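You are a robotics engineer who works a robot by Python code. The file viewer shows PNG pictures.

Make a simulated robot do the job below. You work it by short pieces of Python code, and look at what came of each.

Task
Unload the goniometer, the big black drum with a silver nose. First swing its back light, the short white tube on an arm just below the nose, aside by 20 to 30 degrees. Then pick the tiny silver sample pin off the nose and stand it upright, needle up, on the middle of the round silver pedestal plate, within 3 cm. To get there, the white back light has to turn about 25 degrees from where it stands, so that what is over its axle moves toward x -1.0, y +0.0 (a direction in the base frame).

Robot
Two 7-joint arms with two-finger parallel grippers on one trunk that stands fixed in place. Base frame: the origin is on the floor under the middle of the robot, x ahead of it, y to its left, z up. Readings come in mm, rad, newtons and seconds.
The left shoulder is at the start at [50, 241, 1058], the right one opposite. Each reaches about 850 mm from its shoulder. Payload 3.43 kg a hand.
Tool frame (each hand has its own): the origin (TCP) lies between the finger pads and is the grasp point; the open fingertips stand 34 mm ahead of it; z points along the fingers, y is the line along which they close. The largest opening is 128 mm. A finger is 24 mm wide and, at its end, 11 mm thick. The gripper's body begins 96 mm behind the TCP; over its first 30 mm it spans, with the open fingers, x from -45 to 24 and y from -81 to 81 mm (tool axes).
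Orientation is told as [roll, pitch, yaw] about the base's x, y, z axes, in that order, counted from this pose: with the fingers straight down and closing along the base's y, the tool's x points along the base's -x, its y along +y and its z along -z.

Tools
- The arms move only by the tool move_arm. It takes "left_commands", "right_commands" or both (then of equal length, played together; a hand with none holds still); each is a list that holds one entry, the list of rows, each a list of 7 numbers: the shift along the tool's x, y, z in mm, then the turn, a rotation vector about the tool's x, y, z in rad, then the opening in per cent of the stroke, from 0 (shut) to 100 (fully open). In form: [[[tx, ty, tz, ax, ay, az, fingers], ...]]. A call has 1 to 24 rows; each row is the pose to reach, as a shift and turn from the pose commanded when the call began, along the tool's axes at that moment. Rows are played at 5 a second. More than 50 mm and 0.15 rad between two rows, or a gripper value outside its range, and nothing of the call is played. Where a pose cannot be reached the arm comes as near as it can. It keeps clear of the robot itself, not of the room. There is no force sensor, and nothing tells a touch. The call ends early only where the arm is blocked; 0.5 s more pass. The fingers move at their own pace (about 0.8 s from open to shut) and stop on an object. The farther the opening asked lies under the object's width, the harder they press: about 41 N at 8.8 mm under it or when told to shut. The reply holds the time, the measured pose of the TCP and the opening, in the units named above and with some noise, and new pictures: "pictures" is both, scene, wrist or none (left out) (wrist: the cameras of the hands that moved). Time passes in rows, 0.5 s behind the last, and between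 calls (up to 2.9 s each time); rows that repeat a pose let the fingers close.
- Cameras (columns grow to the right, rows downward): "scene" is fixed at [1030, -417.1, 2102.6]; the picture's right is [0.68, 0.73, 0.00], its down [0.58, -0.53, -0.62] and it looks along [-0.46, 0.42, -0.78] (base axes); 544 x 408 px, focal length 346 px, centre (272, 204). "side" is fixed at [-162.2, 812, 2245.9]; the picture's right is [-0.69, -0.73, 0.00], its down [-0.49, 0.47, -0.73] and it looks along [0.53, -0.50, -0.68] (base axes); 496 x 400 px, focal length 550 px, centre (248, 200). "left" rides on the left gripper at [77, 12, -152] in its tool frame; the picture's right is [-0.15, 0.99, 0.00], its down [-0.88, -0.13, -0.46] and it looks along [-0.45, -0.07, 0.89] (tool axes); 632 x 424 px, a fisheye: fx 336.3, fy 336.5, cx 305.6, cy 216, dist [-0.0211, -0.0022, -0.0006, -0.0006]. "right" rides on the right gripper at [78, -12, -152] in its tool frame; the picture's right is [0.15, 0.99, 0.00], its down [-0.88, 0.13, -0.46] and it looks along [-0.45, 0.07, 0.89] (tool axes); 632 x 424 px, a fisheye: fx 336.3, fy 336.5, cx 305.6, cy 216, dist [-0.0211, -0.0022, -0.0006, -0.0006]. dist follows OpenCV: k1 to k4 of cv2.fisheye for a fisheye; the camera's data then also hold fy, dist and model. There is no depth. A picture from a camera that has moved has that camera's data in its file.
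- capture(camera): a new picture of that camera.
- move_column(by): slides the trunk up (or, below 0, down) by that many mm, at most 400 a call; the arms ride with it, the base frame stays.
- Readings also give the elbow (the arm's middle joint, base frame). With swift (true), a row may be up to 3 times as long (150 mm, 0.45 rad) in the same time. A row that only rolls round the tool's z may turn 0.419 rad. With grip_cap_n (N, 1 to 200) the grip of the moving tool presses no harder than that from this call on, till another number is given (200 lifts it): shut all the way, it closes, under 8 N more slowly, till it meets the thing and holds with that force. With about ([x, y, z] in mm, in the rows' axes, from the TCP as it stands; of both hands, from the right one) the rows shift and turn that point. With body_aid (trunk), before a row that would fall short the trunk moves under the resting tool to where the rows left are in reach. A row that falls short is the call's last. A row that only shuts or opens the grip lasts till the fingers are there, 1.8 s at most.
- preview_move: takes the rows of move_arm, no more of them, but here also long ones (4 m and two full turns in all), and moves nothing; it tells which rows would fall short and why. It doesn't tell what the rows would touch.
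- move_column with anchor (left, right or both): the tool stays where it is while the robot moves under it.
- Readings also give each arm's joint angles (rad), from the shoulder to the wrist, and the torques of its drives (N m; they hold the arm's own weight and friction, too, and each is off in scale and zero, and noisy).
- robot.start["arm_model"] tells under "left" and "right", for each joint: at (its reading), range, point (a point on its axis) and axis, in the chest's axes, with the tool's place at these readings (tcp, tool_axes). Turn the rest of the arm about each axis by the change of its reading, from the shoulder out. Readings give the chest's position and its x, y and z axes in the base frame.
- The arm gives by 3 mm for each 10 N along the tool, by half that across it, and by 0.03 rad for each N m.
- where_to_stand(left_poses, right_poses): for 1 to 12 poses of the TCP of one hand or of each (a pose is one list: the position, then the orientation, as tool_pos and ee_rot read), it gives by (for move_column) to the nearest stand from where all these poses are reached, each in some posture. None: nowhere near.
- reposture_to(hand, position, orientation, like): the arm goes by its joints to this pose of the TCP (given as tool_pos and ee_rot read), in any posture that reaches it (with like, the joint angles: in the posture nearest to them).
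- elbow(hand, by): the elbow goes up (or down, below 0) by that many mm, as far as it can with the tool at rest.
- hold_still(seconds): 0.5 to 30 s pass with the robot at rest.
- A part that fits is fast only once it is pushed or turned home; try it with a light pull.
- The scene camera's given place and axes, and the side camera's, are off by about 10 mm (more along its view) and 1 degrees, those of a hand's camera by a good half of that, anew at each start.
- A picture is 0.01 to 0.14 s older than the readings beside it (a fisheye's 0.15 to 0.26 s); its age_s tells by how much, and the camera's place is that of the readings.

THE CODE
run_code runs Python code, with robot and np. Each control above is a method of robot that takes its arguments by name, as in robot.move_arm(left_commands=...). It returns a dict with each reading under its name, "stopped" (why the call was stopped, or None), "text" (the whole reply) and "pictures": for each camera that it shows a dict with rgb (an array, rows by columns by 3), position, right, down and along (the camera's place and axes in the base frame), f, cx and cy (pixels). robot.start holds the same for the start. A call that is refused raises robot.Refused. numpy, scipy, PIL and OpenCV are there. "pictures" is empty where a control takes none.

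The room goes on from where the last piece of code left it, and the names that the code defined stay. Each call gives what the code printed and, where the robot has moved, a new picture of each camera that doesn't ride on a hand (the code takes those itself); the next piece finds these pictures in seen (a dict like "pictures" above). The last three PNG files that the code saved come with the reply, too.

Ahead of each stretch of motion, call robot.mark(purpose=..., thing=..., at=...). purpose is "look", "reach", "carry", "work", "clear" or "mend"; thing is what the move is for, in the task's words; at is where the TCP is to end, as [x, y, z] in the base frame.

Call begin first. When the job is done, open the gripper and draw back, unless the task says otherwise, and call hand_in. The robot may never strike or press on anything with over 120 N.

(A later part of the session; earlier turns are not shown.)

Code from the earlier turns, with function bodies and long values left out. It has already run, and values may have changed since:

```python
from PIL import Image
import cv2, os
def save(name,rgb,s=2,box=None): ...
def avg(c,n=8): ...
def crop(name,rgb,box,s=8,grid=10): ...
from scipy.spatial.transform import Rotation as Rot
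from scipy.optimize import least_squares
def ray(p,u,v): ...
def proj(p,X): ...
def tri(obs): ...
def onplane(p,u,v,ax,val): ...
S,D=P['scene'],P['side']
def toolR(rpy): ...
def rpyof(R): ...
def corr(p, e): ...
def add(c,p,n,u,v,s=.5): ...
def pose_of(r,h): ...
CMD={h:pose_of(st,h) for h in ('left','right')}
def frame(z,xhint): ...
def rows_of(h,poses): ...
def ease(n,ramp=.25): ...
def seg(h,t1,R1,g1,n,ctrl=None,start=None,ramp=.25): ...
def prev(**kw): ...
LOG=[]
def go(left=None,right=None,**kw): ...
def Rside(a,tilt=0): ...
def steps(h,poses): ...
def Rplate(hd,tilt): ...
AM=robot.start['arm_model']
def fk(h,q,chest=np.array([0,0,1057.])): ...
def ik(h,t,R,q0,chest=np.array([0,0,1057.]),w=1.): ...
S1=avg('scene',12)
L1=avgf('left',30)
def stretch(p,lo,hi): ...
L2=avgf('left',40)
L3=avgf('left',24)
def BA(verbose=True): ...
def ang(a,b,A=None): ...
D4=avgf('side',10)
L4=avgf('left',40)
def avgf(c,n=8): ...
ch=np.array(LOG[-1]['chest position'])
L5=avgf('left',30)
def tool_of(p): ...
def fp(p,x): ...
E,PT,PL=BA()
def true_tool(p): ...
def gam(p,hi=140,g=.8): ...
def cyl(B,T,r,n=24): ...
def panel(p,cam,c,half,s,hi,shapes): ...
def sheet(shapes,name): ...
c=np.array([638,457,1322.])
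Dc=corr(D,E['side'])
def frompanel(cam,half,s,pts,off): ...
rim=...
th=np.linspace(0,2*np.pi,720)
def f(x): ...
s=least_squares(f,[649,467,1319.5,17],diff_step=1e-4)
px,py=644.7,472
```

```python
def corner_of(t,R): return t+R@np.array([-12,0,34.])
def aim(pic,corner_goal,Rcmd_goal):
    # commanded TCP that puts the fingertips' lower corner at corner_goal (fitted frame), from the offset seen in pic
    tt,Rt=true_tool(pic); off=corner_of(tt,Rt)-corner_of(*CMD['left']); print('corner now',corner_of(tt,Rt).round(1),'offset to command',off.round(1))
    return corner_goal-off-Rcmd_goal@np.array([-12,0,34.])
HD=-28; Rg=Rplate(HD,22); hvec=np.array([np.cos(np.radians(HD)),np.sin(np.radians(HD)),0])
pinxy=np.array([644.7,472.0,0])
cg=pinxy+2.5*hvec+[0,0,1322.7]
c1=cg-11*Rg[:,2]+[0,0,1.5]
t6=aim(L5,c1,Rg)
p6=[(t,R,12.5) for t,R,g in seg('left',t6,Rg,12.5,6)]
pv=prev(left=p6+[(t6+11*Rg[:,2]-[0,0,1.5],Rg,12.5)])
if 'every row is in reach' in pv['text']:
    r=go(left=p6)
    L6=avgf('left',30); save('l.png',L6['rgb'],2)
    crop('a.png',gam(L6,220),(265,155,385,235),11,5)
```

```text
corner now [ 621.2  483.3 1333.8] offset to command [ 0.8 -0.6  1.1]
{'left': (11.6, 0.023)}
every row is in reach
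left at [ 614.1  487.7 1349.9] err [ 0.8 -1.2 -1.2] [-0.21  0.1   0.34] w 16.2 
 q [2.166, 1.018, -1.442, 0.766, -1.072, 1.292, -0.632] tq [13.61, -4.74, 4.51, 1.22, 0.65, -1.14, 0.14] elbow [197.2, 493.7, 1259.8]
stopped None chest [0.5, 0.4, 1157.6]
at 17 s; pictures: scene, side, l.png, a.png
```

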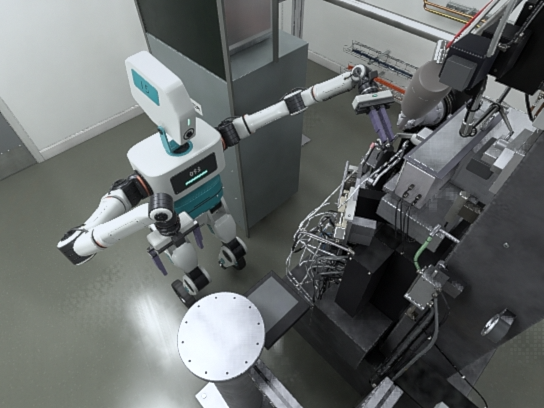

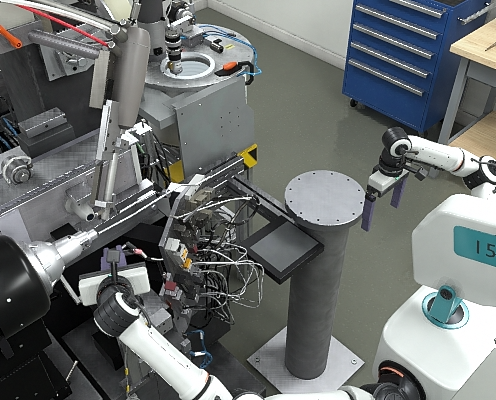

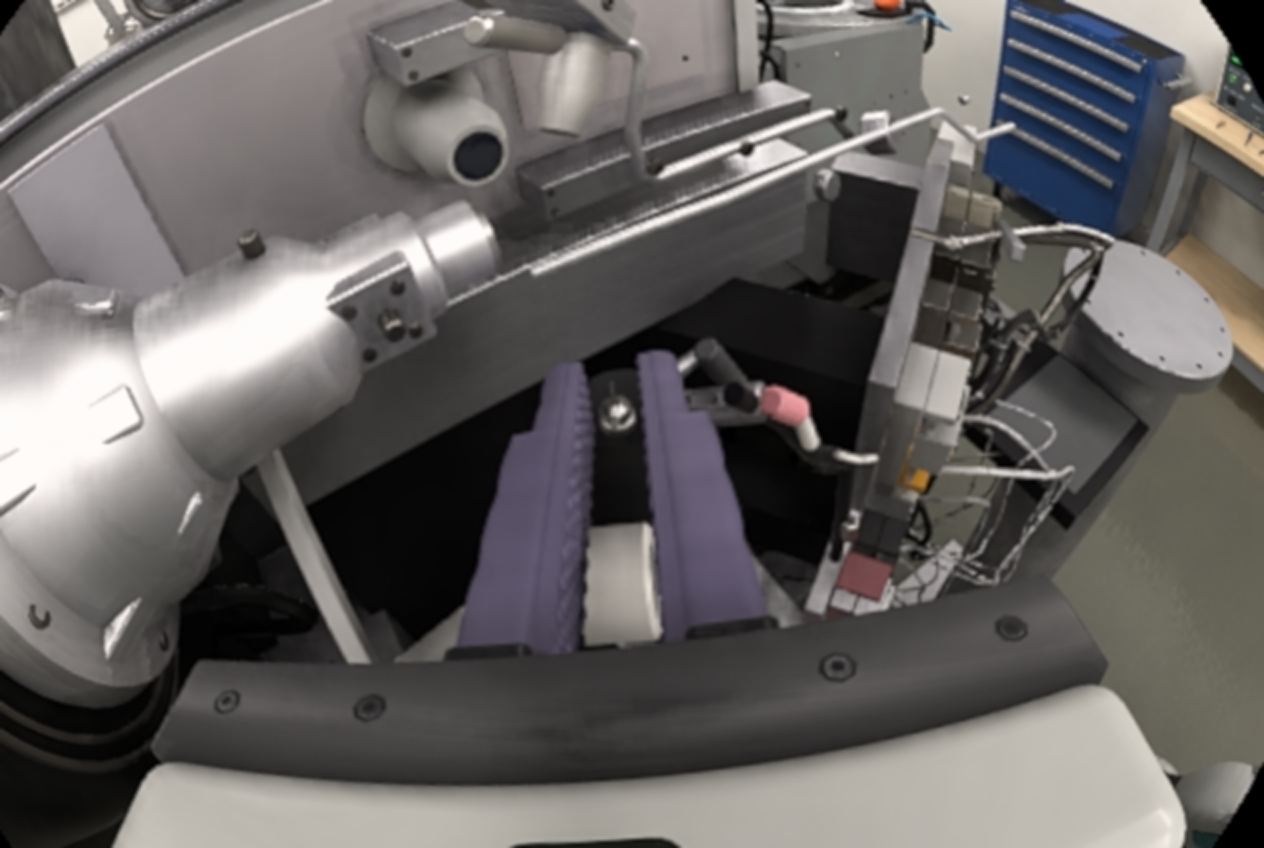

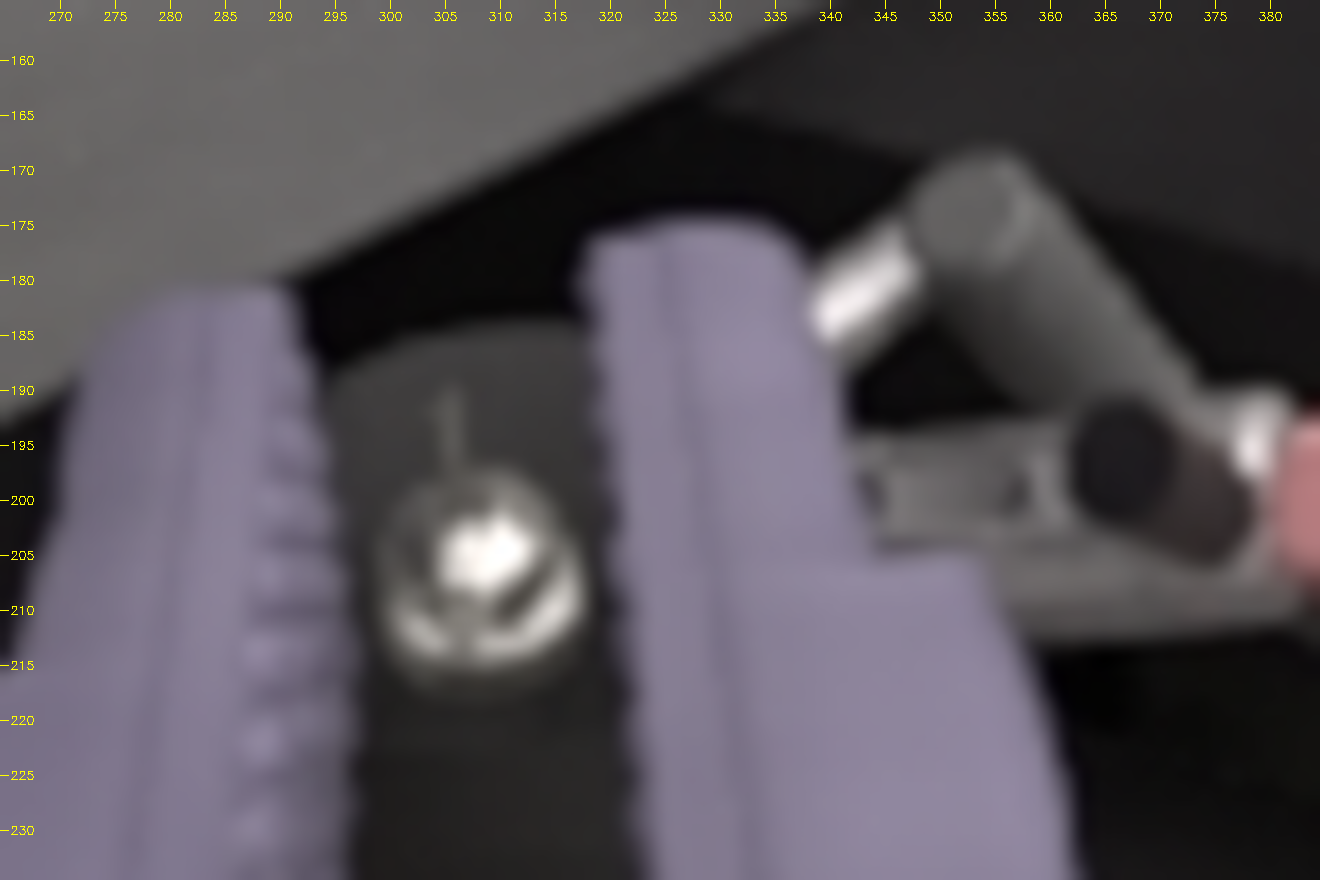

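```python
def blob(p,u,v,rad,it=4):
    g=p['f32'].mean(-1); yy,xx=np.mgrid[:g.shape[0],:g.shape[1]]
    for i in range(it):
        d=np.hypot(xx-u,yy-v); m=d<=rad; bg=np.median(g[(d>rad)&(d<=rad+1.5)]); lo=g[m].min(); w=np.clip((bg+lo)/2+.15*(bg-lo)-g,0,None)*m
        u,v=(w*xx).sum()/w.sum(),(w*yy).sum()/w.sum()
    return round(float(u),2),round(float(v),2)
for n,u,v,rad in [('lens',239.5,77.5,13),('bh1',198.7,143.5,4),('bh2',207.5,165,4),('bh3',184.5,177.3,4)]:
    b=blob(L6,u,v,rad); print(n,b); add('left',L6,n,*b,.4)
add('left',L6,'pin',308,205.7,.6); add('left',L6,'tip',305.3,190,1); add('left',L6,'hole',124.5,120.5,1); add('left',L6,'pink',393,202.5,1)
cam=corr(L6,E['left'])
for a in (90,120,150,180,210,240,270,300):
    u,v=proj(cam,PL[:3]+PL[3]*np.array([np.cos(np.radians(a)),np.sin(np.radians(a)),0]))
    print(a,round(u,1),round(v,1),blob(L6,u+2,v-1,2.8))
crop('a.png',stretch(L6,40,220),(525,110,625,200),11,5)
```

```text
lens (238.68, 77.4)
bh1 (198.43, 144.27)
bh2 (207.45, 165.94)
bh3 (184.52, 177.49)
90 562.5 166.6 (562.78, 159.19)
120 583.4 178.9 (580.55, 178.83)
150 601.8 182.5 (599.16, 182.62)
180 612.4 176.7 (618.36, 176.52)
210 613.3 164.3 (619.64, 157.59)
240 605.4 149.3 (606.16, 146.76)
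270 591.1 135.4 (597.64, 128.0)
300 573.6 125.6 (571.3, 120.46)
at 17 s; pictures: a.png
```

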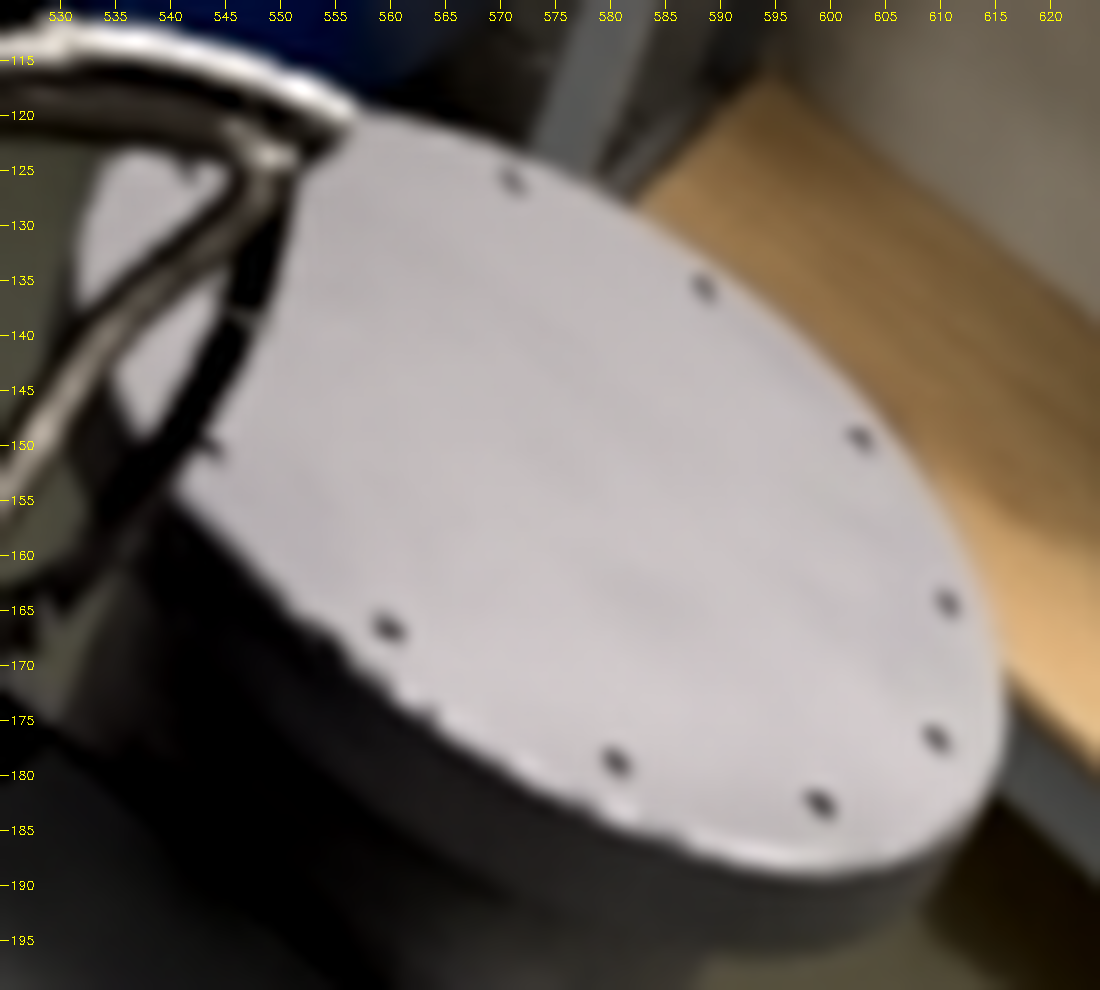

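```python
for a,(u,v) in {90:(559.8,166.7),120:(580.55,178.8),150:(599.15,182.6),180:(609.6,176.7),210:(610.7,164.3),240:(602.7,149.4),270:(588.5,135.6),300:(571,125.9)}.items(): add('left',L6,('h',a),u,v,.4)
E,PT,PL=BA()
for p,rr in zip((L1,L2,L3,L4,L5,L6),LOG):
    print(true_tool(p)[0].round(1),tool_of(p)[0].round(1),rr['left_tool_pos'],fk('left',rr['left_joint angles'],np.array(rr['chest position']))[0].round(1))
t6,R6=true_tool(L6); c6=corner_of(t6,R6); d=PT['pin']-c6
lat=np.array([hvec[1],-hvec[0],0]); print('pin from corner: along',d@hvec,'right',d@lat,'up',d[2], 'tool R', np.degrees(Rot.from_matrix(R6@Rg.T).as_rotvec()))
def fingers(t,R,w):
    out=[]
    for sy in (-1,1):
        out.append(([np.array([t+R@[x,sy*y,z] for x,y in ((-12,w/2),(12,w/2),(12,w/2+11),(-12,w/2+11))]) for z in (34,0)],(255,128,0)))
    return out
pz=PT['pin'][2]; px,py=PT['pin'][:2]
sh=[(cyl([px,py,pz-6.2],[px,py,pz-2.8],6),(0,255,255)),(cyl([px,py,pz-2.8],[px,py,pz+1.8],4.85),(255,0,255))]
Image.fromarray(np.hstack([panel(L6,L6['c'],(308,205),50,8,220,sh+fingers(t6,R6,16.2)),panel(L5,L5['c'],(308,205),50,8,220,sh+fingers(*true_tool(L5),26.2))])).save('a.png')
```

```text
scene [-3.2 -2.1 -3.9] [0.77 0.07 1.18] [4.4 5.8 4.5]
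side [-0.2  6.4 -3.9] [ 0.34 -0.13  0.3 ] [3.5 3.  4.3]
left [-1.2 -4.8 -5.5] [-0.47  0.06  0.  ] [0.5 0.5 0.9]
right [6.3 3.1 0.6] [ 0.01 -0.44  0.01] [1.3 0.9 1.3]
pic 0 [ 0.2  0.8 -0.2] [-0.07  0.04 -0.13]
pic 1 [-0.1 -0.  -0. ] [ 0.01 -0.05 -0.  ]
pic 2 [ 0.2 -0.6 -0.2] [0.29 0.   0.08]
pic 3 [ 1.   0.1 -0.9] [ 0.01  0.03 -0.01]
pic 4 [-0.8  0.3  0.2] [-0.09  0.   -0.05]
pic 5 [-0.2  0.9 -0. ] [-0.02 -0.03 -0.04]
pic 6 [ 1.3 -0.2  0.7] [-0.12 -0.67  0.3 ]
pic 7 [-2.1  0.6 -0.1] [-0.03  0.2  -0.  ]
plate [ 643.01 -288.87 1029.88  118.24   -0.  ] [1.95 2.4  2.09 0.46 0.  ]
axle [ 723.2  585.2 1338. ] [4.1 4.  1.1]
b1 [ 486.5 -440.8   31.4] [ 3.4  5.4 10.9]
b2 [ 486.5 -132.5   28.7] [ 3.9  4.2 15.8]
b3 [ 795.4 -132.1   29.2] [ 6.8  5.2 15.5]
bh1 [ 643.9  521.3 1403.8] [0.9 0.8 0.6]
bh2 [ 643.8  521.4 1390.1] [0.9 0.8 0.6]
bh3 [ 643.8  534.1 1390.2] [0.9 0.8 0.6]
blk [ 641.3  525.8 1397. ] [1.  0.9 0.7]
ctip [ 616.   445.7 1342. ] [2.  1.5 0.7]
cube [ 627.6  529.3 1255.5] [2.6 2.  2.2]
d1 [ 580.7  714.9 1438.8] [1.3 1.5 1.2]
d2 [ 574.1  714.2 1369.2] [1.3 1.6 1.2]
elbow [ 601.2  588.8 1336.5] [1.3 1.7 1. ]
elbow3 [ 604.3  589.5 1306.1] [1.3 1.8 1.1]
hole [ 661.7  548.9 1424.4] [1.6 0.9 0.9]
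lens [ 710.8  475.5 1397.1] [1.2 0.7 0.6]
mouth [ 595.1  488.6 1349.5] [1.1 1.1 0.7]
mouth3 [ 596.9  490.  1316.2] [4.3 5.2 1.9]
nose [ 661.5  494.3 1396.8] [1.4 1.1 0.6]
pin [ 644.8  472.  1325.5] [1.  0.7 0.7]
pink [ 610.7  429.  1329.4] [0.9 0.7 0.6]
tip [ 645.   472.  1340.7] [1.  0.7 0.6]
[ 471.   437.8 1404.3] [ 470.   438.8 1404.8] [470.8, 439.3, 1404.2] [ 470.5  439.2 1404.9]
[ 582.2  486.5 1391. ] [ 583.   487.1 1392. ] [582.1, 487.2, 1391.7] [ 581.8  487.6 1391.9]
[ 581.3  487.7 1348.9] [ 581.5  487.2 1348. ] [581.5, 488.8, 1347.8] [ 581.1  489.  1347.5]
[ 585.1  488.8 1326.2] [ 585.8  488.2 1325.8] [585.4, 489.7, 1325.4] [ 585.5  489.9 1324.5]
[ 596.3  493.2 1357.6] [ 595.6  492.5 1358.1] [595.2, 491.9, 1357.9] [ 595.5  492.6 1359.6]
[ 612.7  488.2 1352.1] [ 612.4  486.6 1352.3] [614.1, 487.7, 1349.9] [ 612.9  488.3 1352.1]
pin from corner: along 8.925832108831274 right -0.9246250876398987 up -2.804714094003657 tool R [-0.46221146  0.18526255  0.27083008]
at 17 s; pictures: a.png
```

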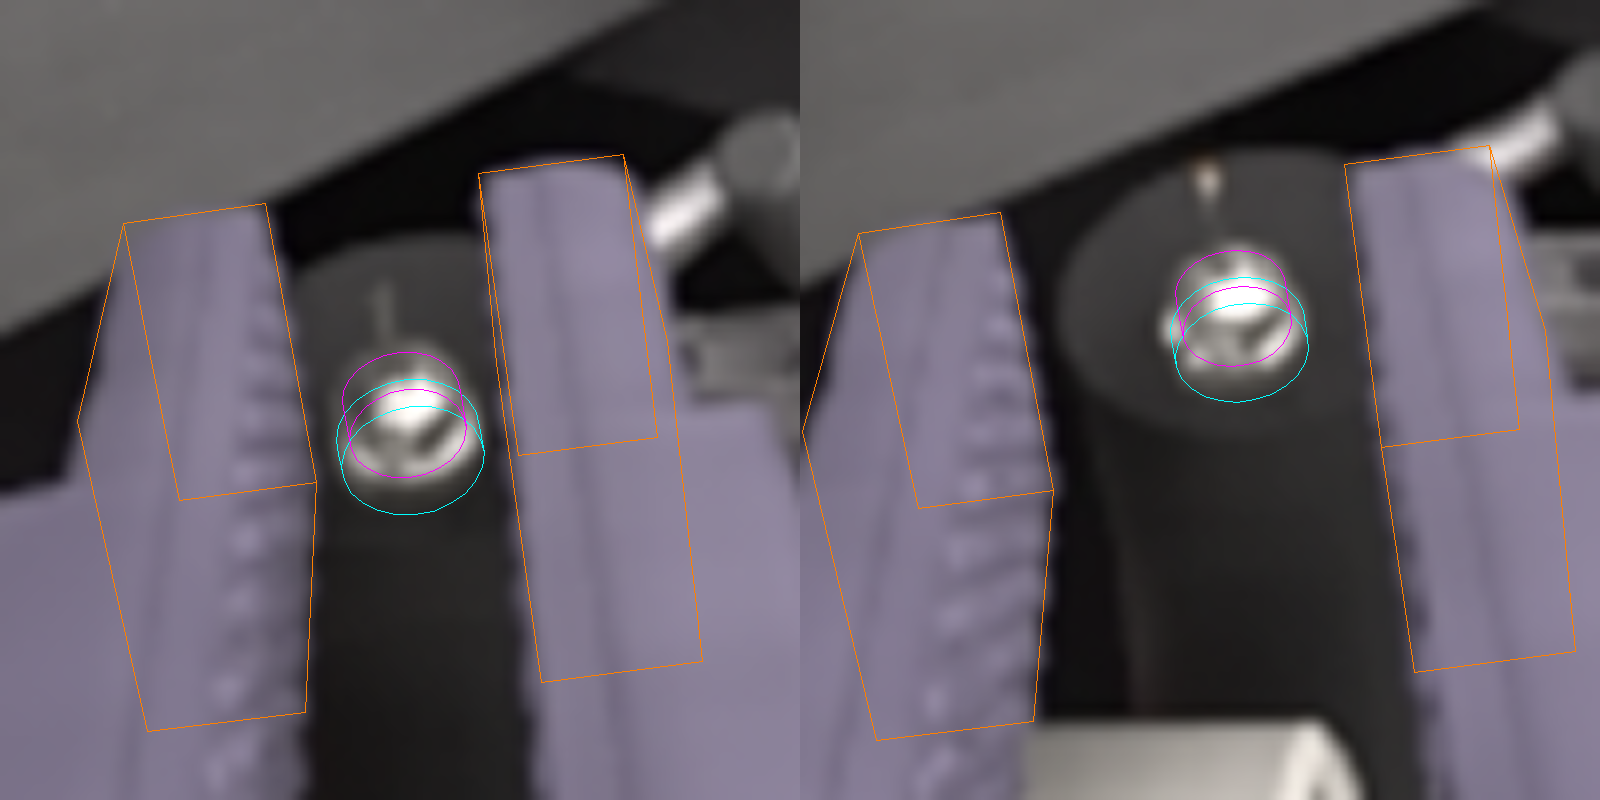

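```python
tg=CMD['left'][0]+11.7*hvec-0.8*lat+[0,0,-5.4]
robot.mark(purpose='reach',thing='sample pin',at=[float(v) for v in tg])
r=go(left=seg('left',tg,Rg,12.5,4))
L7=avgf('left',30); save('l.png',L7['rgb'],2)
crop('a.png',gam(L7,220),(265,165,385,245),11,5)
```

```text
left at [ 619.7  486.2 1349.6] err [-4.3  2.1  3.9] [-0.5  -0.08  0.2 ] w 16.1 
 q [2.149, 0.998, -1.436, 0.74, -1.065, 1.281, -0.646] tq [9.66, -6.43, 2.47, 2.4, 0.52, -0.63, 0.11] elbow [202.0, 489.0, 1260.0]
stopped None chest [-1.1, 0.8, 1157.5]
at 18 s; pictures: scene, side, l.png, a.png
```

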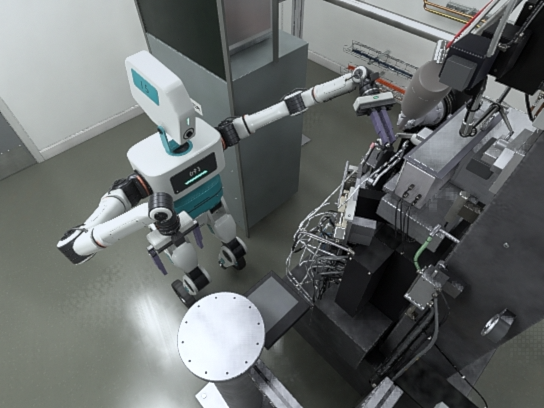

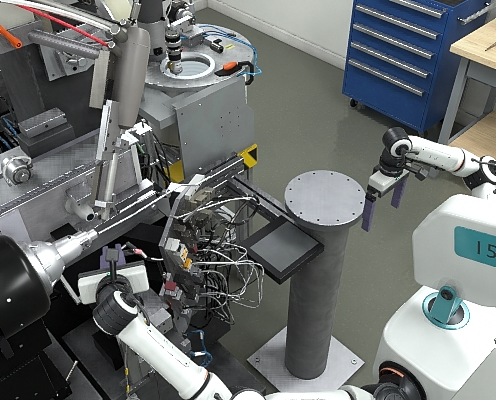

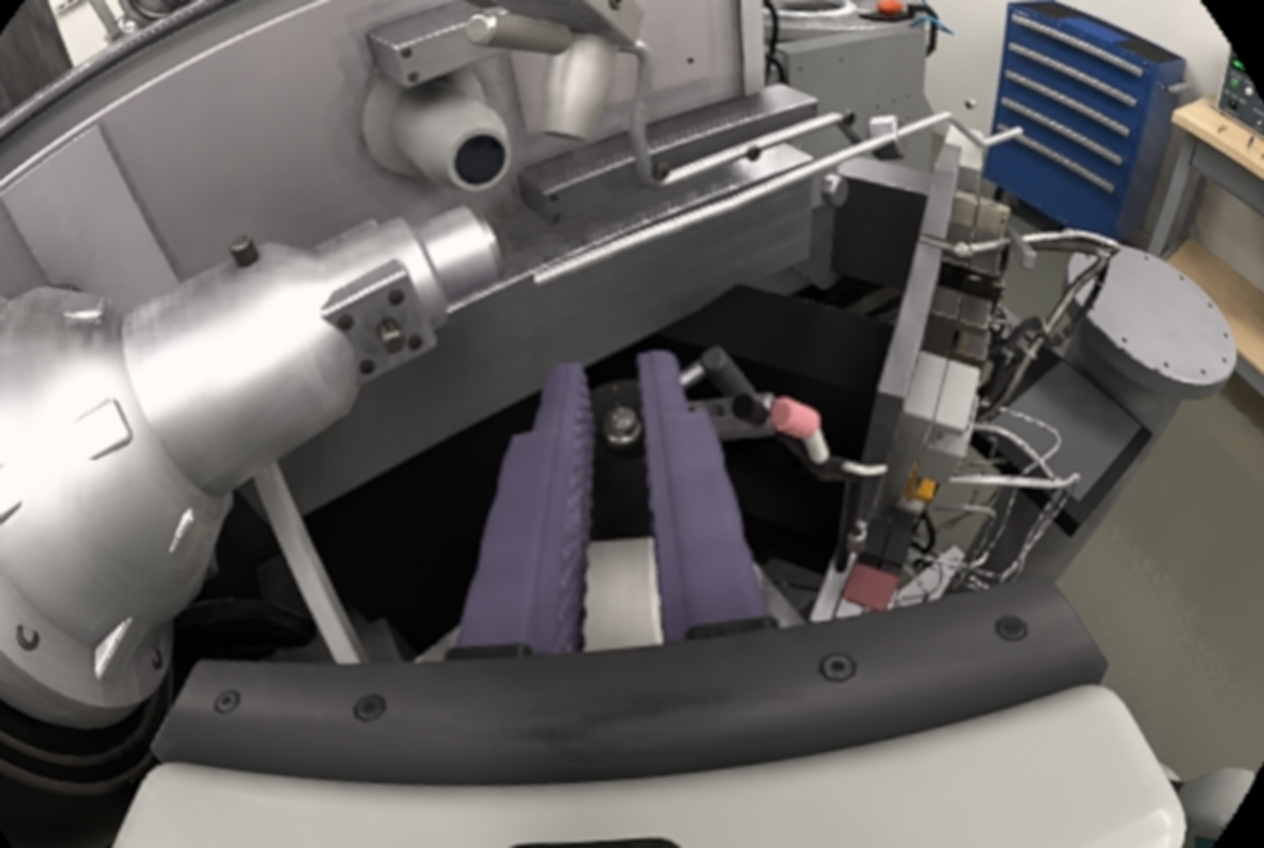

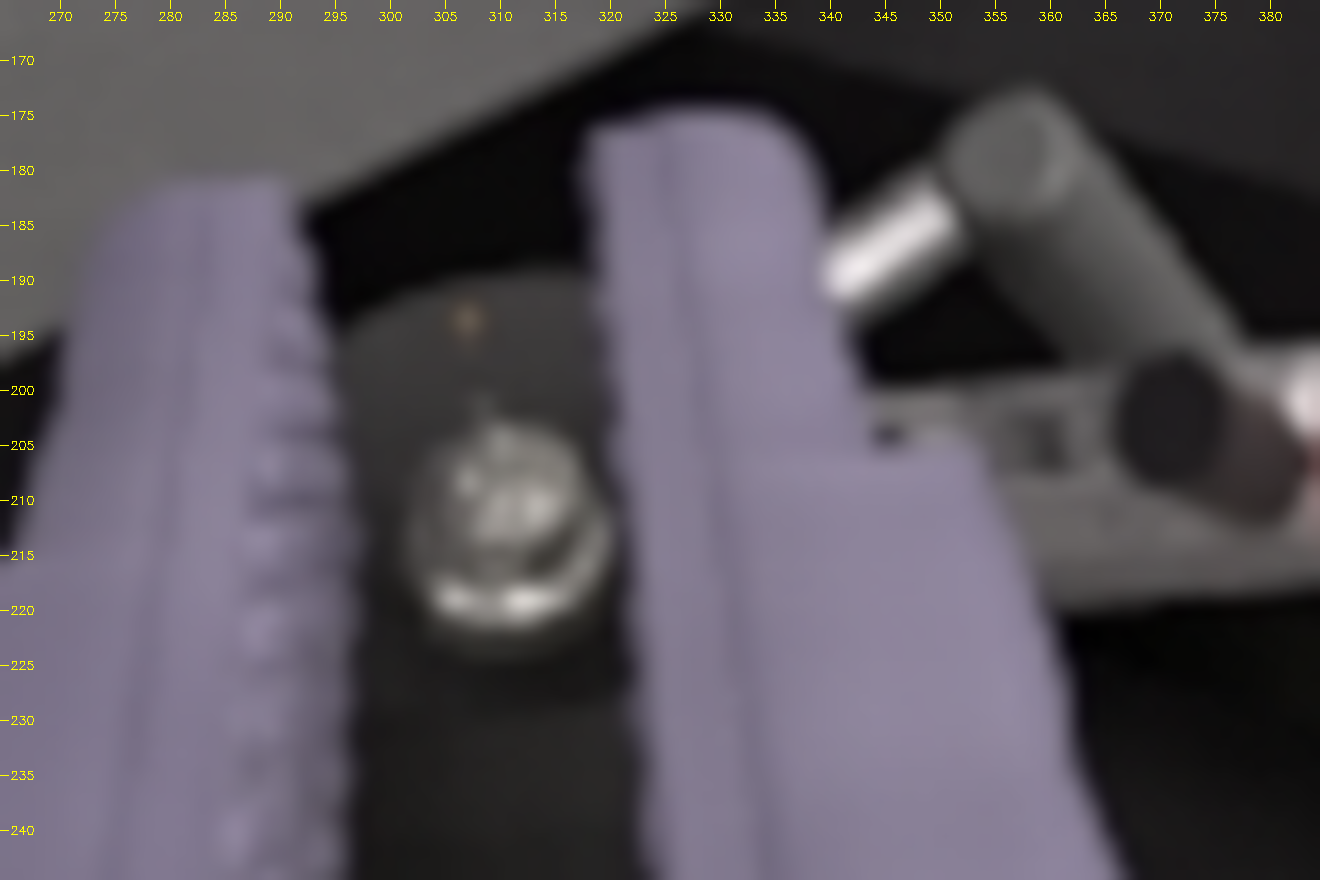

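```python
for n,u,v,rad in [('lens',239.5,79.5,13),('bh1',197.5,148.5,4),('bh2',207,171,4),('bh3',183,183,4)]:
    b=blob(L7,u,v,rad); print(n,b); add('left',L7,n,*b,.4)
add('left',L7,'pin',310.4,211.8,.6); add('left',L7,'tip',307,193.5,.6); add('left',L7,'hole',121.5,125,1); add('left',L7,'pink',397.5,208,1)
E,PT,PL=BA(False)
t7,R7=true_tool(L7); c7=corner_of(t7,R7); d=PT['pin']-c7
print(t7.round(1),tool_of(L7)[0].round(1),fk('left',r['left_joint angles'],np.array(r['chest position']))[0].round(1),'corner',c7.round(1),'pin',PT['pin'].round(1))
print('pin from corner: along',d@hvec,'right',d@lat,'up',d[2], 'tool R', np.degrees(Rot.from_matrix(R7@Rg.T).as_rotvec()))
def jac(q,pt):
    m=AM['left']; R=np.eye(3); t=np.zeros(3); J=[]
    for i in range(7):
        p=R@np.array(m['point'][i])+t; a=R@np.array(m['axis'][i]); a/=np.linalg.norm(a)
        J.append(np.r_[np.cross(a,(pt-ch-p)/1000),a]); Q=Rot.from_rotvec(a*(q[i]-m['at'][i])).as_matrix(); R=Q@R; t=Q@(t-p)+p
    return np.array(J)
ch=np.array(r['chest position']); dq=np.array(LOG[-1]['left_joint torques'])-np.array(LOG[-2]['left_joint torques']); print(dq)
J=jac(r['left_joint angles'],c7); print('wrench on hand at corner',-np.linalg.lstsq(J,dq,rcond=None)[0].round(2))
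for n,x in dict(right_corner=[-12,17,34],left_corner=[-12,-12,34],body_left=[0,-80,-96],camera=[95,12,-140],under=[-12,0,-10]).items():
    J=jac(r['left_joint angles'],t7+R7@np.array(x,float))[:,:3]; F=-np.linalg.lstsq(J,dq,rcond=None)[0]; print(n,F.round(1),'h,lat,z',round(F@hvec,1),round(F@lat,1),round(F[2],1),'res',(J@F+dq).round(2))
pz=PT['pin'][2]; px,py=PT['pin'][:2]
sh=[(cyl([px,py,pz-6.2],[px,py,pz-2.8],6),(0,255,255)),(cyl([px,py,pz-2.8],[px,py,pz+1.8],4.85),(255,0,255))]
Image.fromarray(panel(L7,L7['c'],(320,205),50,10,220,sh+fingers(t7,R7,16.2))).save('a.png')
S7=avgf('scene',20); crop('b.png',S7['rgb'],(340,70,420,165),10,5)
```

```text
lens (239.62, 78.94)
bh1 (197.73, 148.96)
bh2 (207.1, 171.2)
bh3 (183.2, 183.37)
[ 619.4  486.1 1350. ] [ 620.   485.5 1349.9] [ 619.6  486.1 1349.5] corner [ 643.4  473.4 1326.2] pin [ 644.8  471.9 1325.5]
pin from corner: along 1.9200944689289599 right 0.6252570614992503 up -0.7227906260977761 tool R [-0.47510163 -0.10564293  0.40865017]
[-3.95 -1.69 -2.04  1.18 -0.13  0.51 -0.03]
wrench on hand at corner [-1.85  5.11  7.91  0.16  1.05 -0.71]
right_corner [-3.9  3.1  5.4] h,lat,z -4.9 -0.9 5.4 res [-0.15  0.19  0.08  0.19  0.23 -0.2   0.01]
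left_corner [-4.3  2.9  5.2] h,lat,z -5.1 -0.5 5.2 res [-0.09  0.18  0.04  0.27  0.11 -0.2  -0.07]
body_left [-5.   2.5  5.4] h,lat,z -5.5 0.1 5.4 res [ 0.04  0.15 -0.22  0.42 -0.38 -0.16 -0.27]
camera [-3.4  3.1  5.5] h,lat,z -4.4 -1.2 5.5 res [-0.2   0.08  0.17  0.16  0.41 -0.24  0.12]
under [-3.8  3.2  5.7] h,lat,z -4.9 -1.0 5.7 res [-0.07  0.15  0.03  0.22  0.1  -0.19 -0.04]
at 18 s; pictures: a.png, b.png
```

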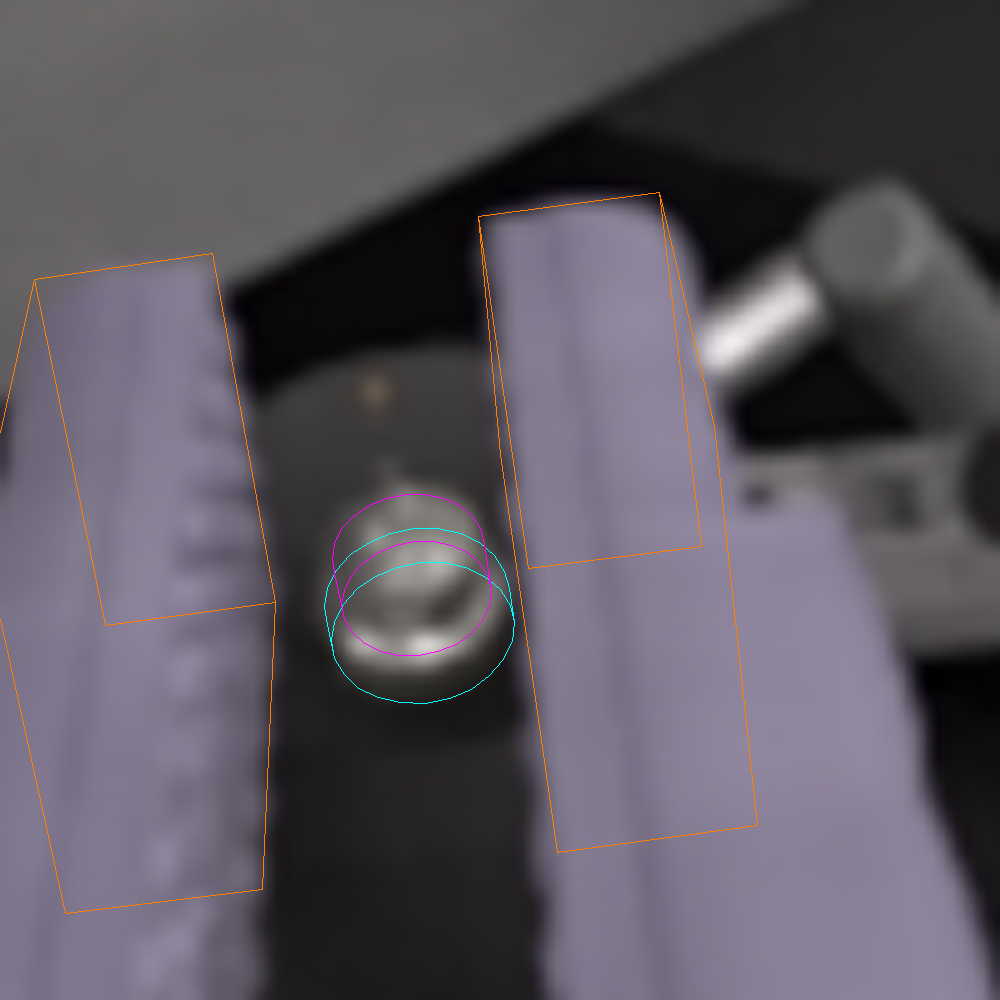

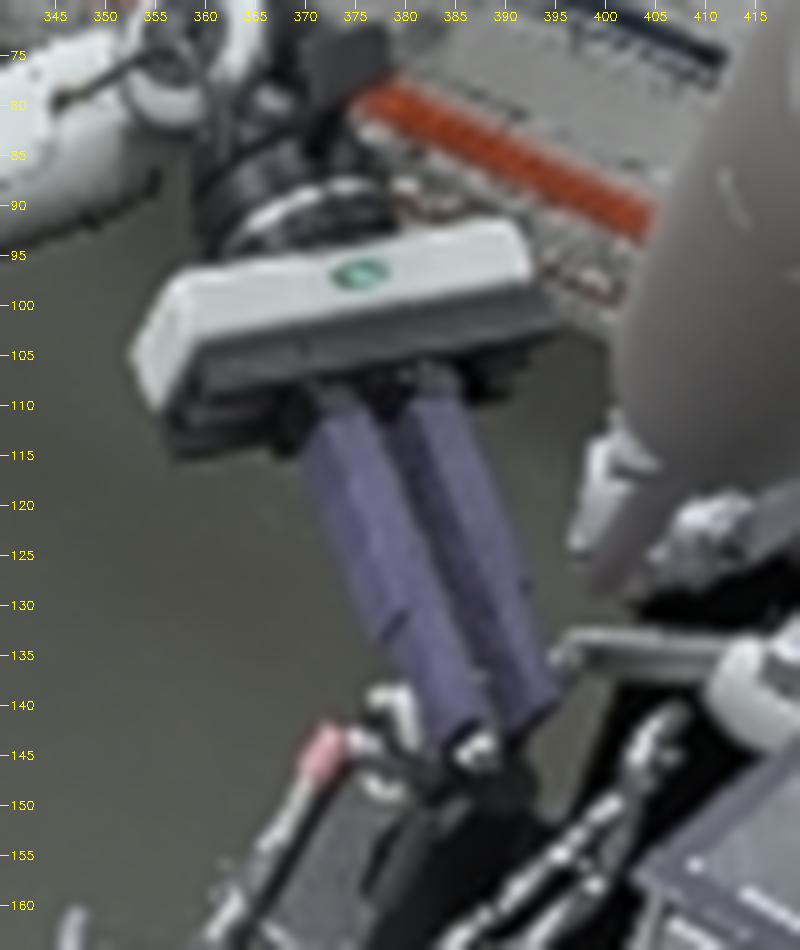

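```python
tc=CMD['left'][0].copy(); up=np.array([0,0,1.])
a=tc+4.5*up-4.0*hvec-0.5*lat; b=tc+5.2*up-0.8*hvec-1.1*lat
robot.mark(purpose='mend',thing='sample pin',at=[float(v) for v in tc-0.8*hvec-1.1*lat])
r=go(left=[((tc+a)/2,Rg,9.7),(a,Rg,9.7),((a+b)/2+.4*up,Rg,9.7),(b,Rg,9.7)])
L8=avgf('left',30)
crop('a.png',gam(L8,220),(265,165,385,245),11,5)
for n,u,v,rad in [('lens',239.5,81,13),('bh1',197.5,152,4),('bh2',207,175,4),('bh3',183,187,4)]:
    b_=blob(L8,u,v,rad); print(n,b_)
save('l.png',L8['rgb'],2)
```

```text
left at [ 622.1  484.8 1350.8] err [-1.7 -0.6 -0.1] [-0.06 -0.11  0.35] w 12.9 
 q [2.152, 0.983, -1.436, 0.721, -1.068, 1.286, -0.654] tq [14.21, -4.37, 4.59, 1.13, 0.75, -1.11, 0.08] elbow [206.0, 491.5, 1266.0]
stopped None chest [0.0, -0.2, 1156.6]
lens (239.21, 83.58)
bh1 (197.56, 156.51)
bh2 (207.03, 178.52)
bh3 (183.42, 190.68)
at 20 s; pictures: scene, side, a.png, l.png
```

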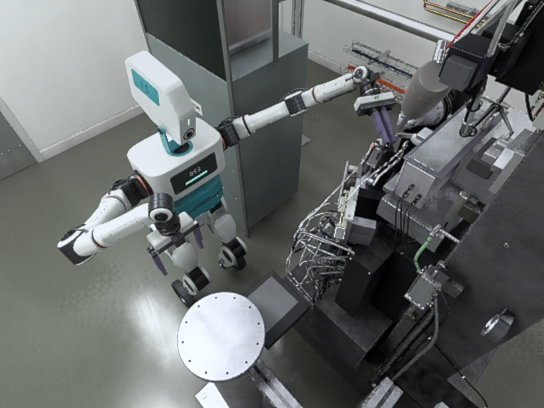

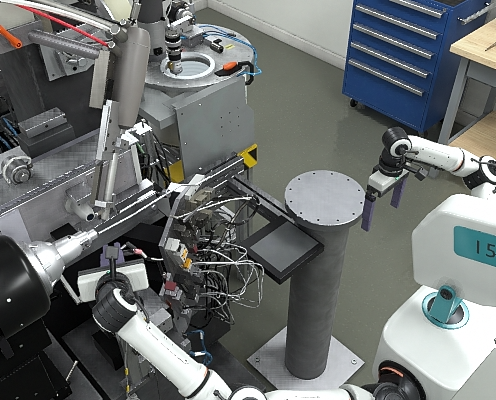

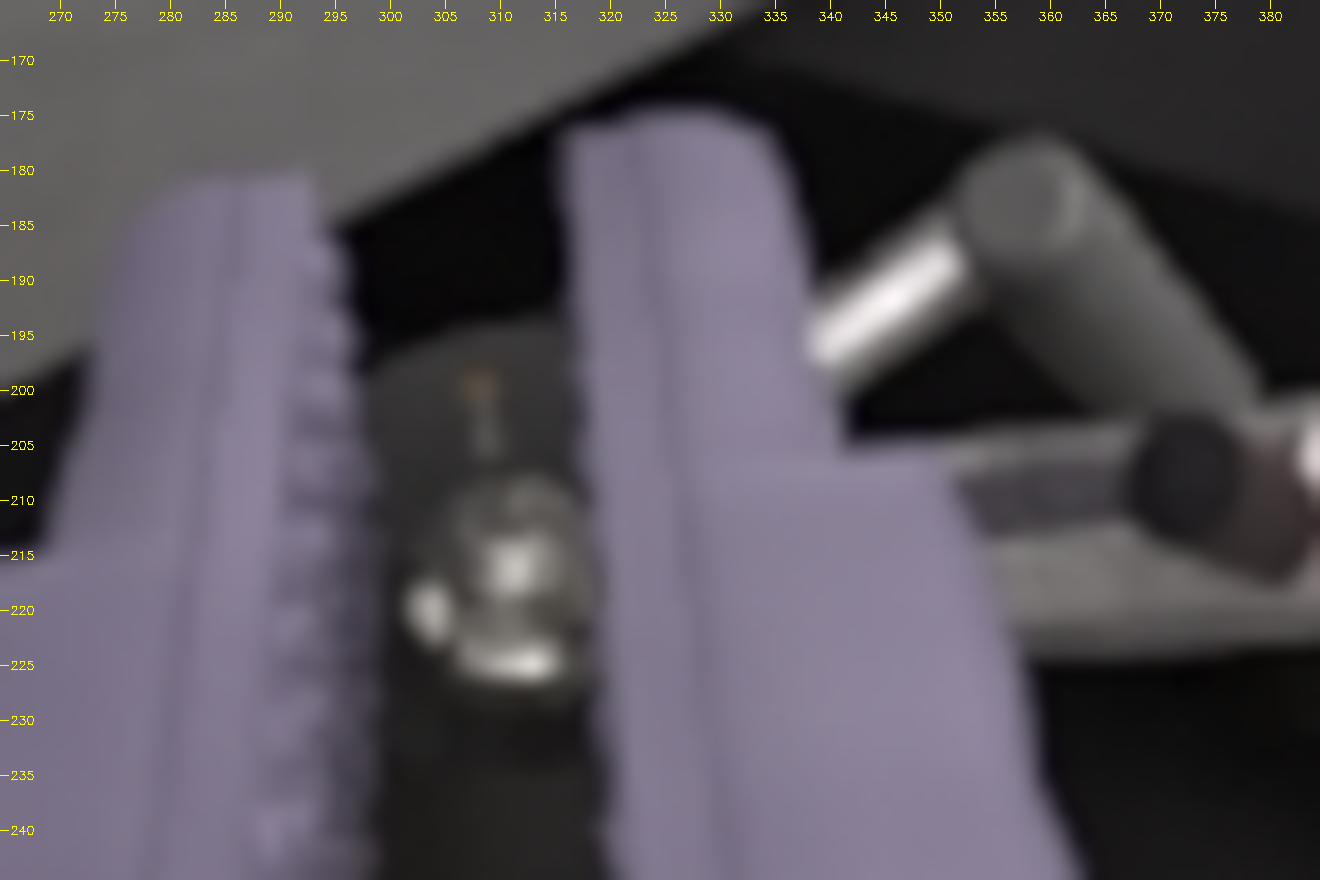

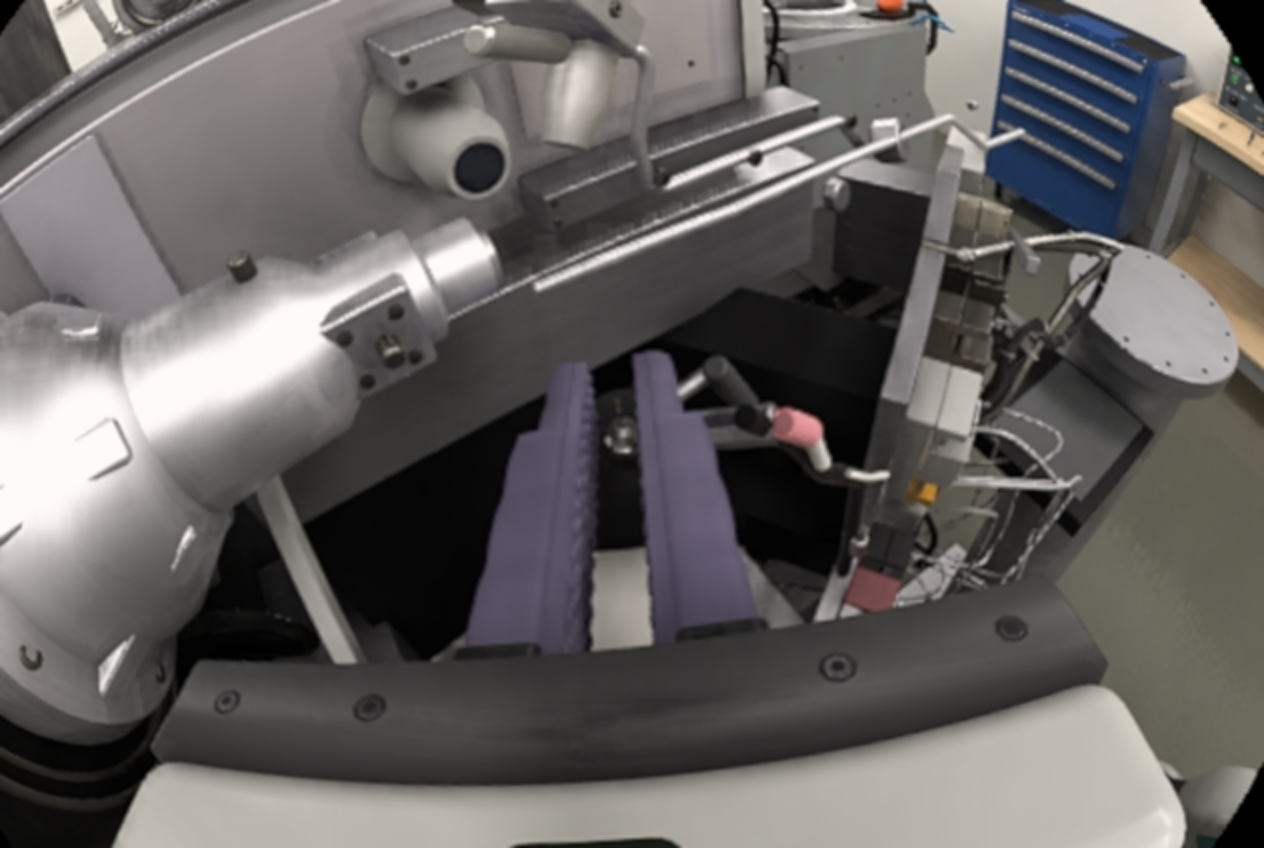

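```python
for n,u,v in [('lens',239.21,83.58),('bh1',197.56,156.51),('bh2',207.03,178.52),('bh3',183.42,190.68)]: add('left',L8,n,u,v,.4)
add('left',L8,'pin',311.2,216.8,.7); add('left',L8,'tip',308,199.7,.5); add('left',L8,'hole',120.5,132.5,1); add('left',L8,'pink',399,213,1)
E,PT,PL=BA(False)
t8,R8=true_tool(L8); c8=corner_of(t8,R8); d=PT['pin']-c8
print(t8.round(1),tool_of(L8)[0].round(1),fk('left',r['left_joint angles'],np.array(r['chest position']))[0].round(1),'corner',c8.round(1),'pin',PT['pin'].round(1))
print('pin from corner: along',d@hvec,'right',d@lat,'up',d[2], 'tool R', np.degrees(Rot.from_matrix(R8@Rg.T).as_rotvec()))
pz=PT['pin'][2]; px,py=PT['pin'][:2]
sh=[(cyl([px,py,pz-6.2],[px,py,pz-2.8],6),(0,255,255)),(cyl([px,py,pz-2.8],[px,py,pz+1.8],4.85),(255,0,255))]
Image.fromarray(panel(L8,L8['c'],(312,210),40,12,160,sh+fingers(t8,R8,12.9))).save('a.png')
```

```text
[ 622.2  484.2 1351.3] [ 623.4  482.4 1350.3] [ 622.8  483.6 1350.5] corner [ 646.2  471.6 1327.5] pin [ 644.6  471.6 1325.6]
pin from corner: along -1.3588384629415908 right 0.7448108624748783 up -1.9661377350485054 tool R [-0.18046663 -0.06016297  0.26291785]
at 20 s; pictures: a.png
```

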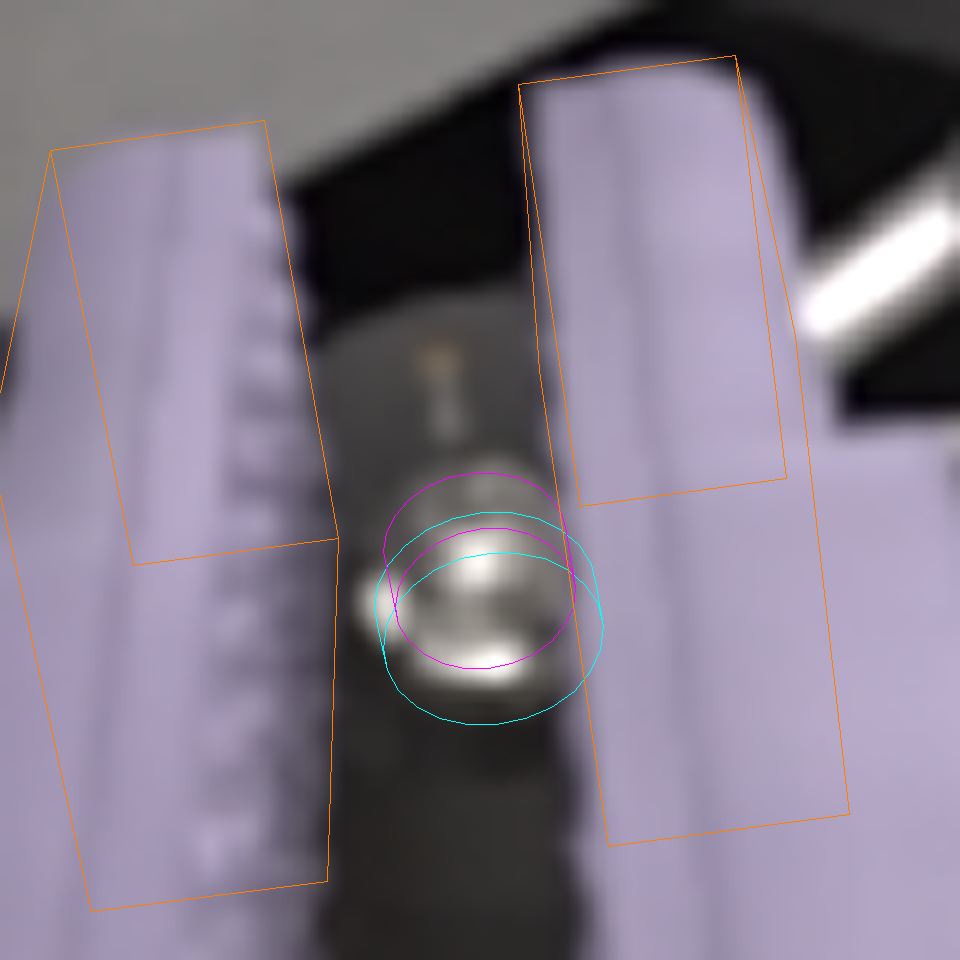

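```python
tg=CMD['left'][0]+1.2*hvec-0.35*lat-4.5*up
robot.mark(purpose='reach',thing='sample pin',at=[float(v) for v in tg])
r=go(left=seg('left',tg,Rg,9.7,3))
L9=avgf('left',30)
crop('a.png',gam(L9,220),(265,165,385,245),11,5)
cam=corr(L9,E['left'])
for n,rad in [('lens',13),('bh1',4),('bh2',4),('bh3',4)]:
    u,v=proj(cam,PT[n]); b_=blob(L9,u,v,rad,6); print(n,round(u,1),round(v,1),b_); add('left',L9,n,*b_,.4)
```

```text
left at [ 625.   484.  1346.5] err [-0.  -1.2  0.1] [-0.21 -0.22  0.14] w 12.8 
 q [2.143, 0.988, -1.435, 0.73, -1.066, 1.276, -0.654] tq [13.03, -4.16, 4.12, 1.22, 0.64, -0.68, -0.01] elbow [206.5, 491.5, 1260.8]
stopped None chest [-0.3, -0.2, 1156.6]
lens 238.8 82.3 (239.2, 81.28)
bh1 195.7 155.8 (196.24, 155.27)
bh2 205.7 178.5 (206.02, 177.74)
bh3 181.4 191.1 (181.74, 190.48)
at 20 s; pictures: scene, side, a.png
```

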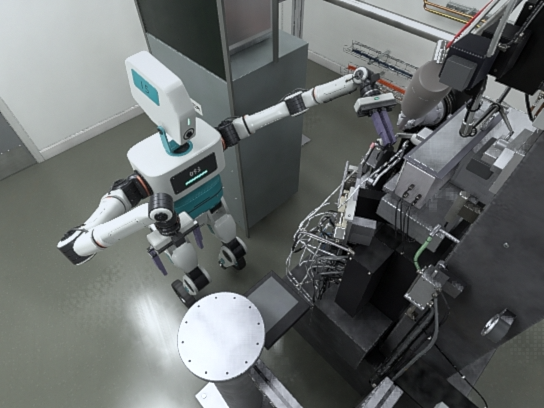

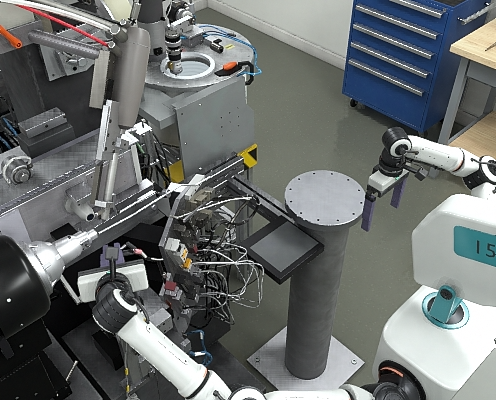

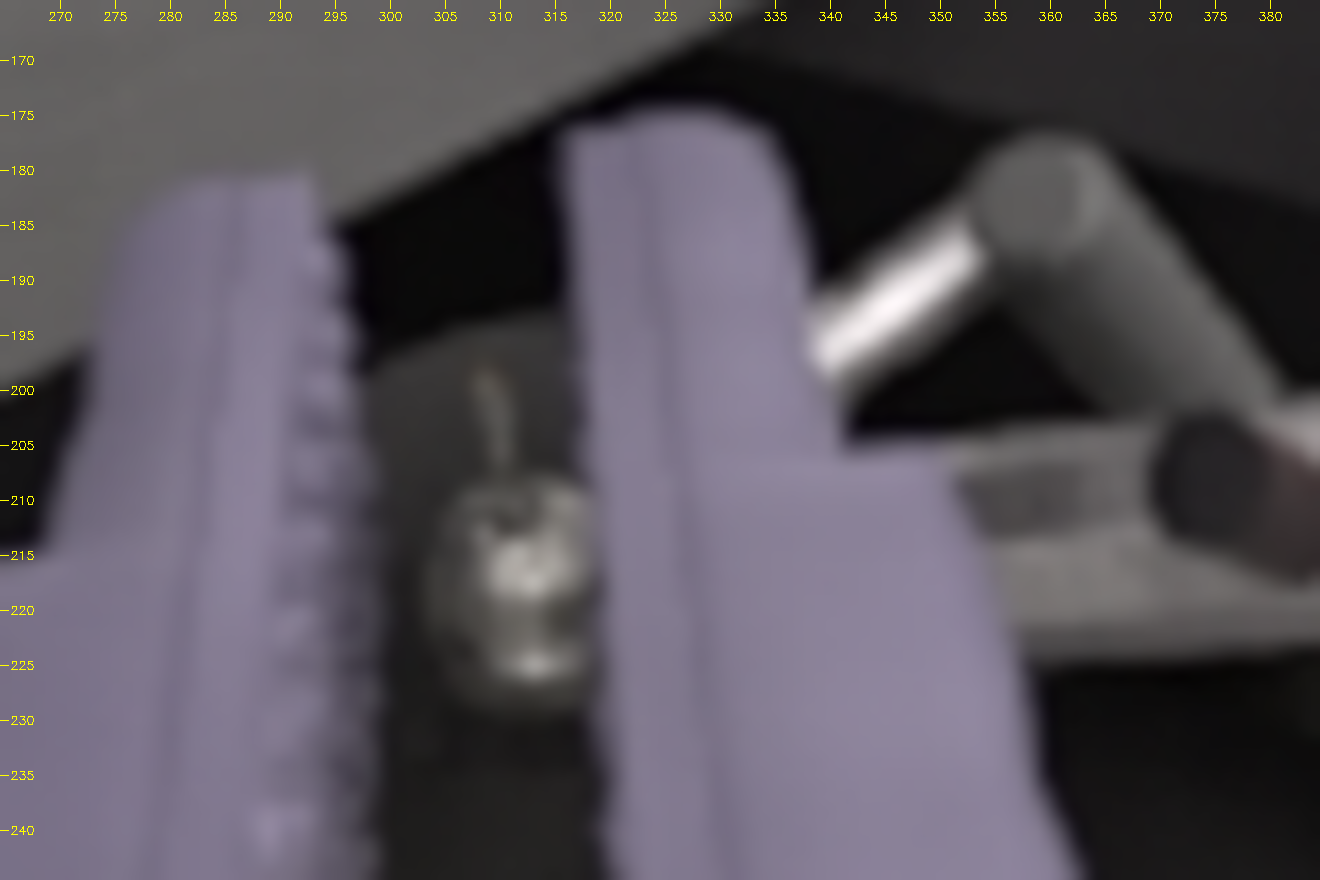

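```python
add('left',L9,'pin',312,216.8,.8); add('left',L9,'tip',308.6,199,.7)
E,PT,PL=BA(False)
t9,R9=true_tool(L9); c9=corner_of(t9,R9); d=PT['pin']-c9
print('corner',c9.round(1),'pin from corner: along',d@hvec,'right',d@lat,'up',d[2])
t0=CMD['left'][0]; tg=t0+0.9*lat
r=go(left=[(t0+0.3*lat,Rg,0),(tg,Rg,0),(tg,Rg,0),(tg,Rg,0),(tg,Rg,0)],grip_cap_n=8)
L10=avgf('left',30)
crop('a.png',gam(L10,220),(265,165,385,245),11,5)
```

```text
corner [ 648.6  471.1 1325.1] pin from corner: along -3.756693714252999 right 1.4730293741898826 up 0.506152396655807
left at [ 623.8  482.8 1346.7] err [-0.8 -1.6  0.3] [-0.04 -0.31  0.33] w 7.4 
 q [2.14, 0.995, -1.435, 0.745, -1.068, 1.267, -0.648] tq [12.92, -4.05, 3.55, 1.5, 0.48, -0.29, 0.15] elbow [206.0, 492.1, 1258.9]
stopped None chest [-0.2, -0.3, 1156.6]
at 22 s; pictures: scene, side, a.png
```

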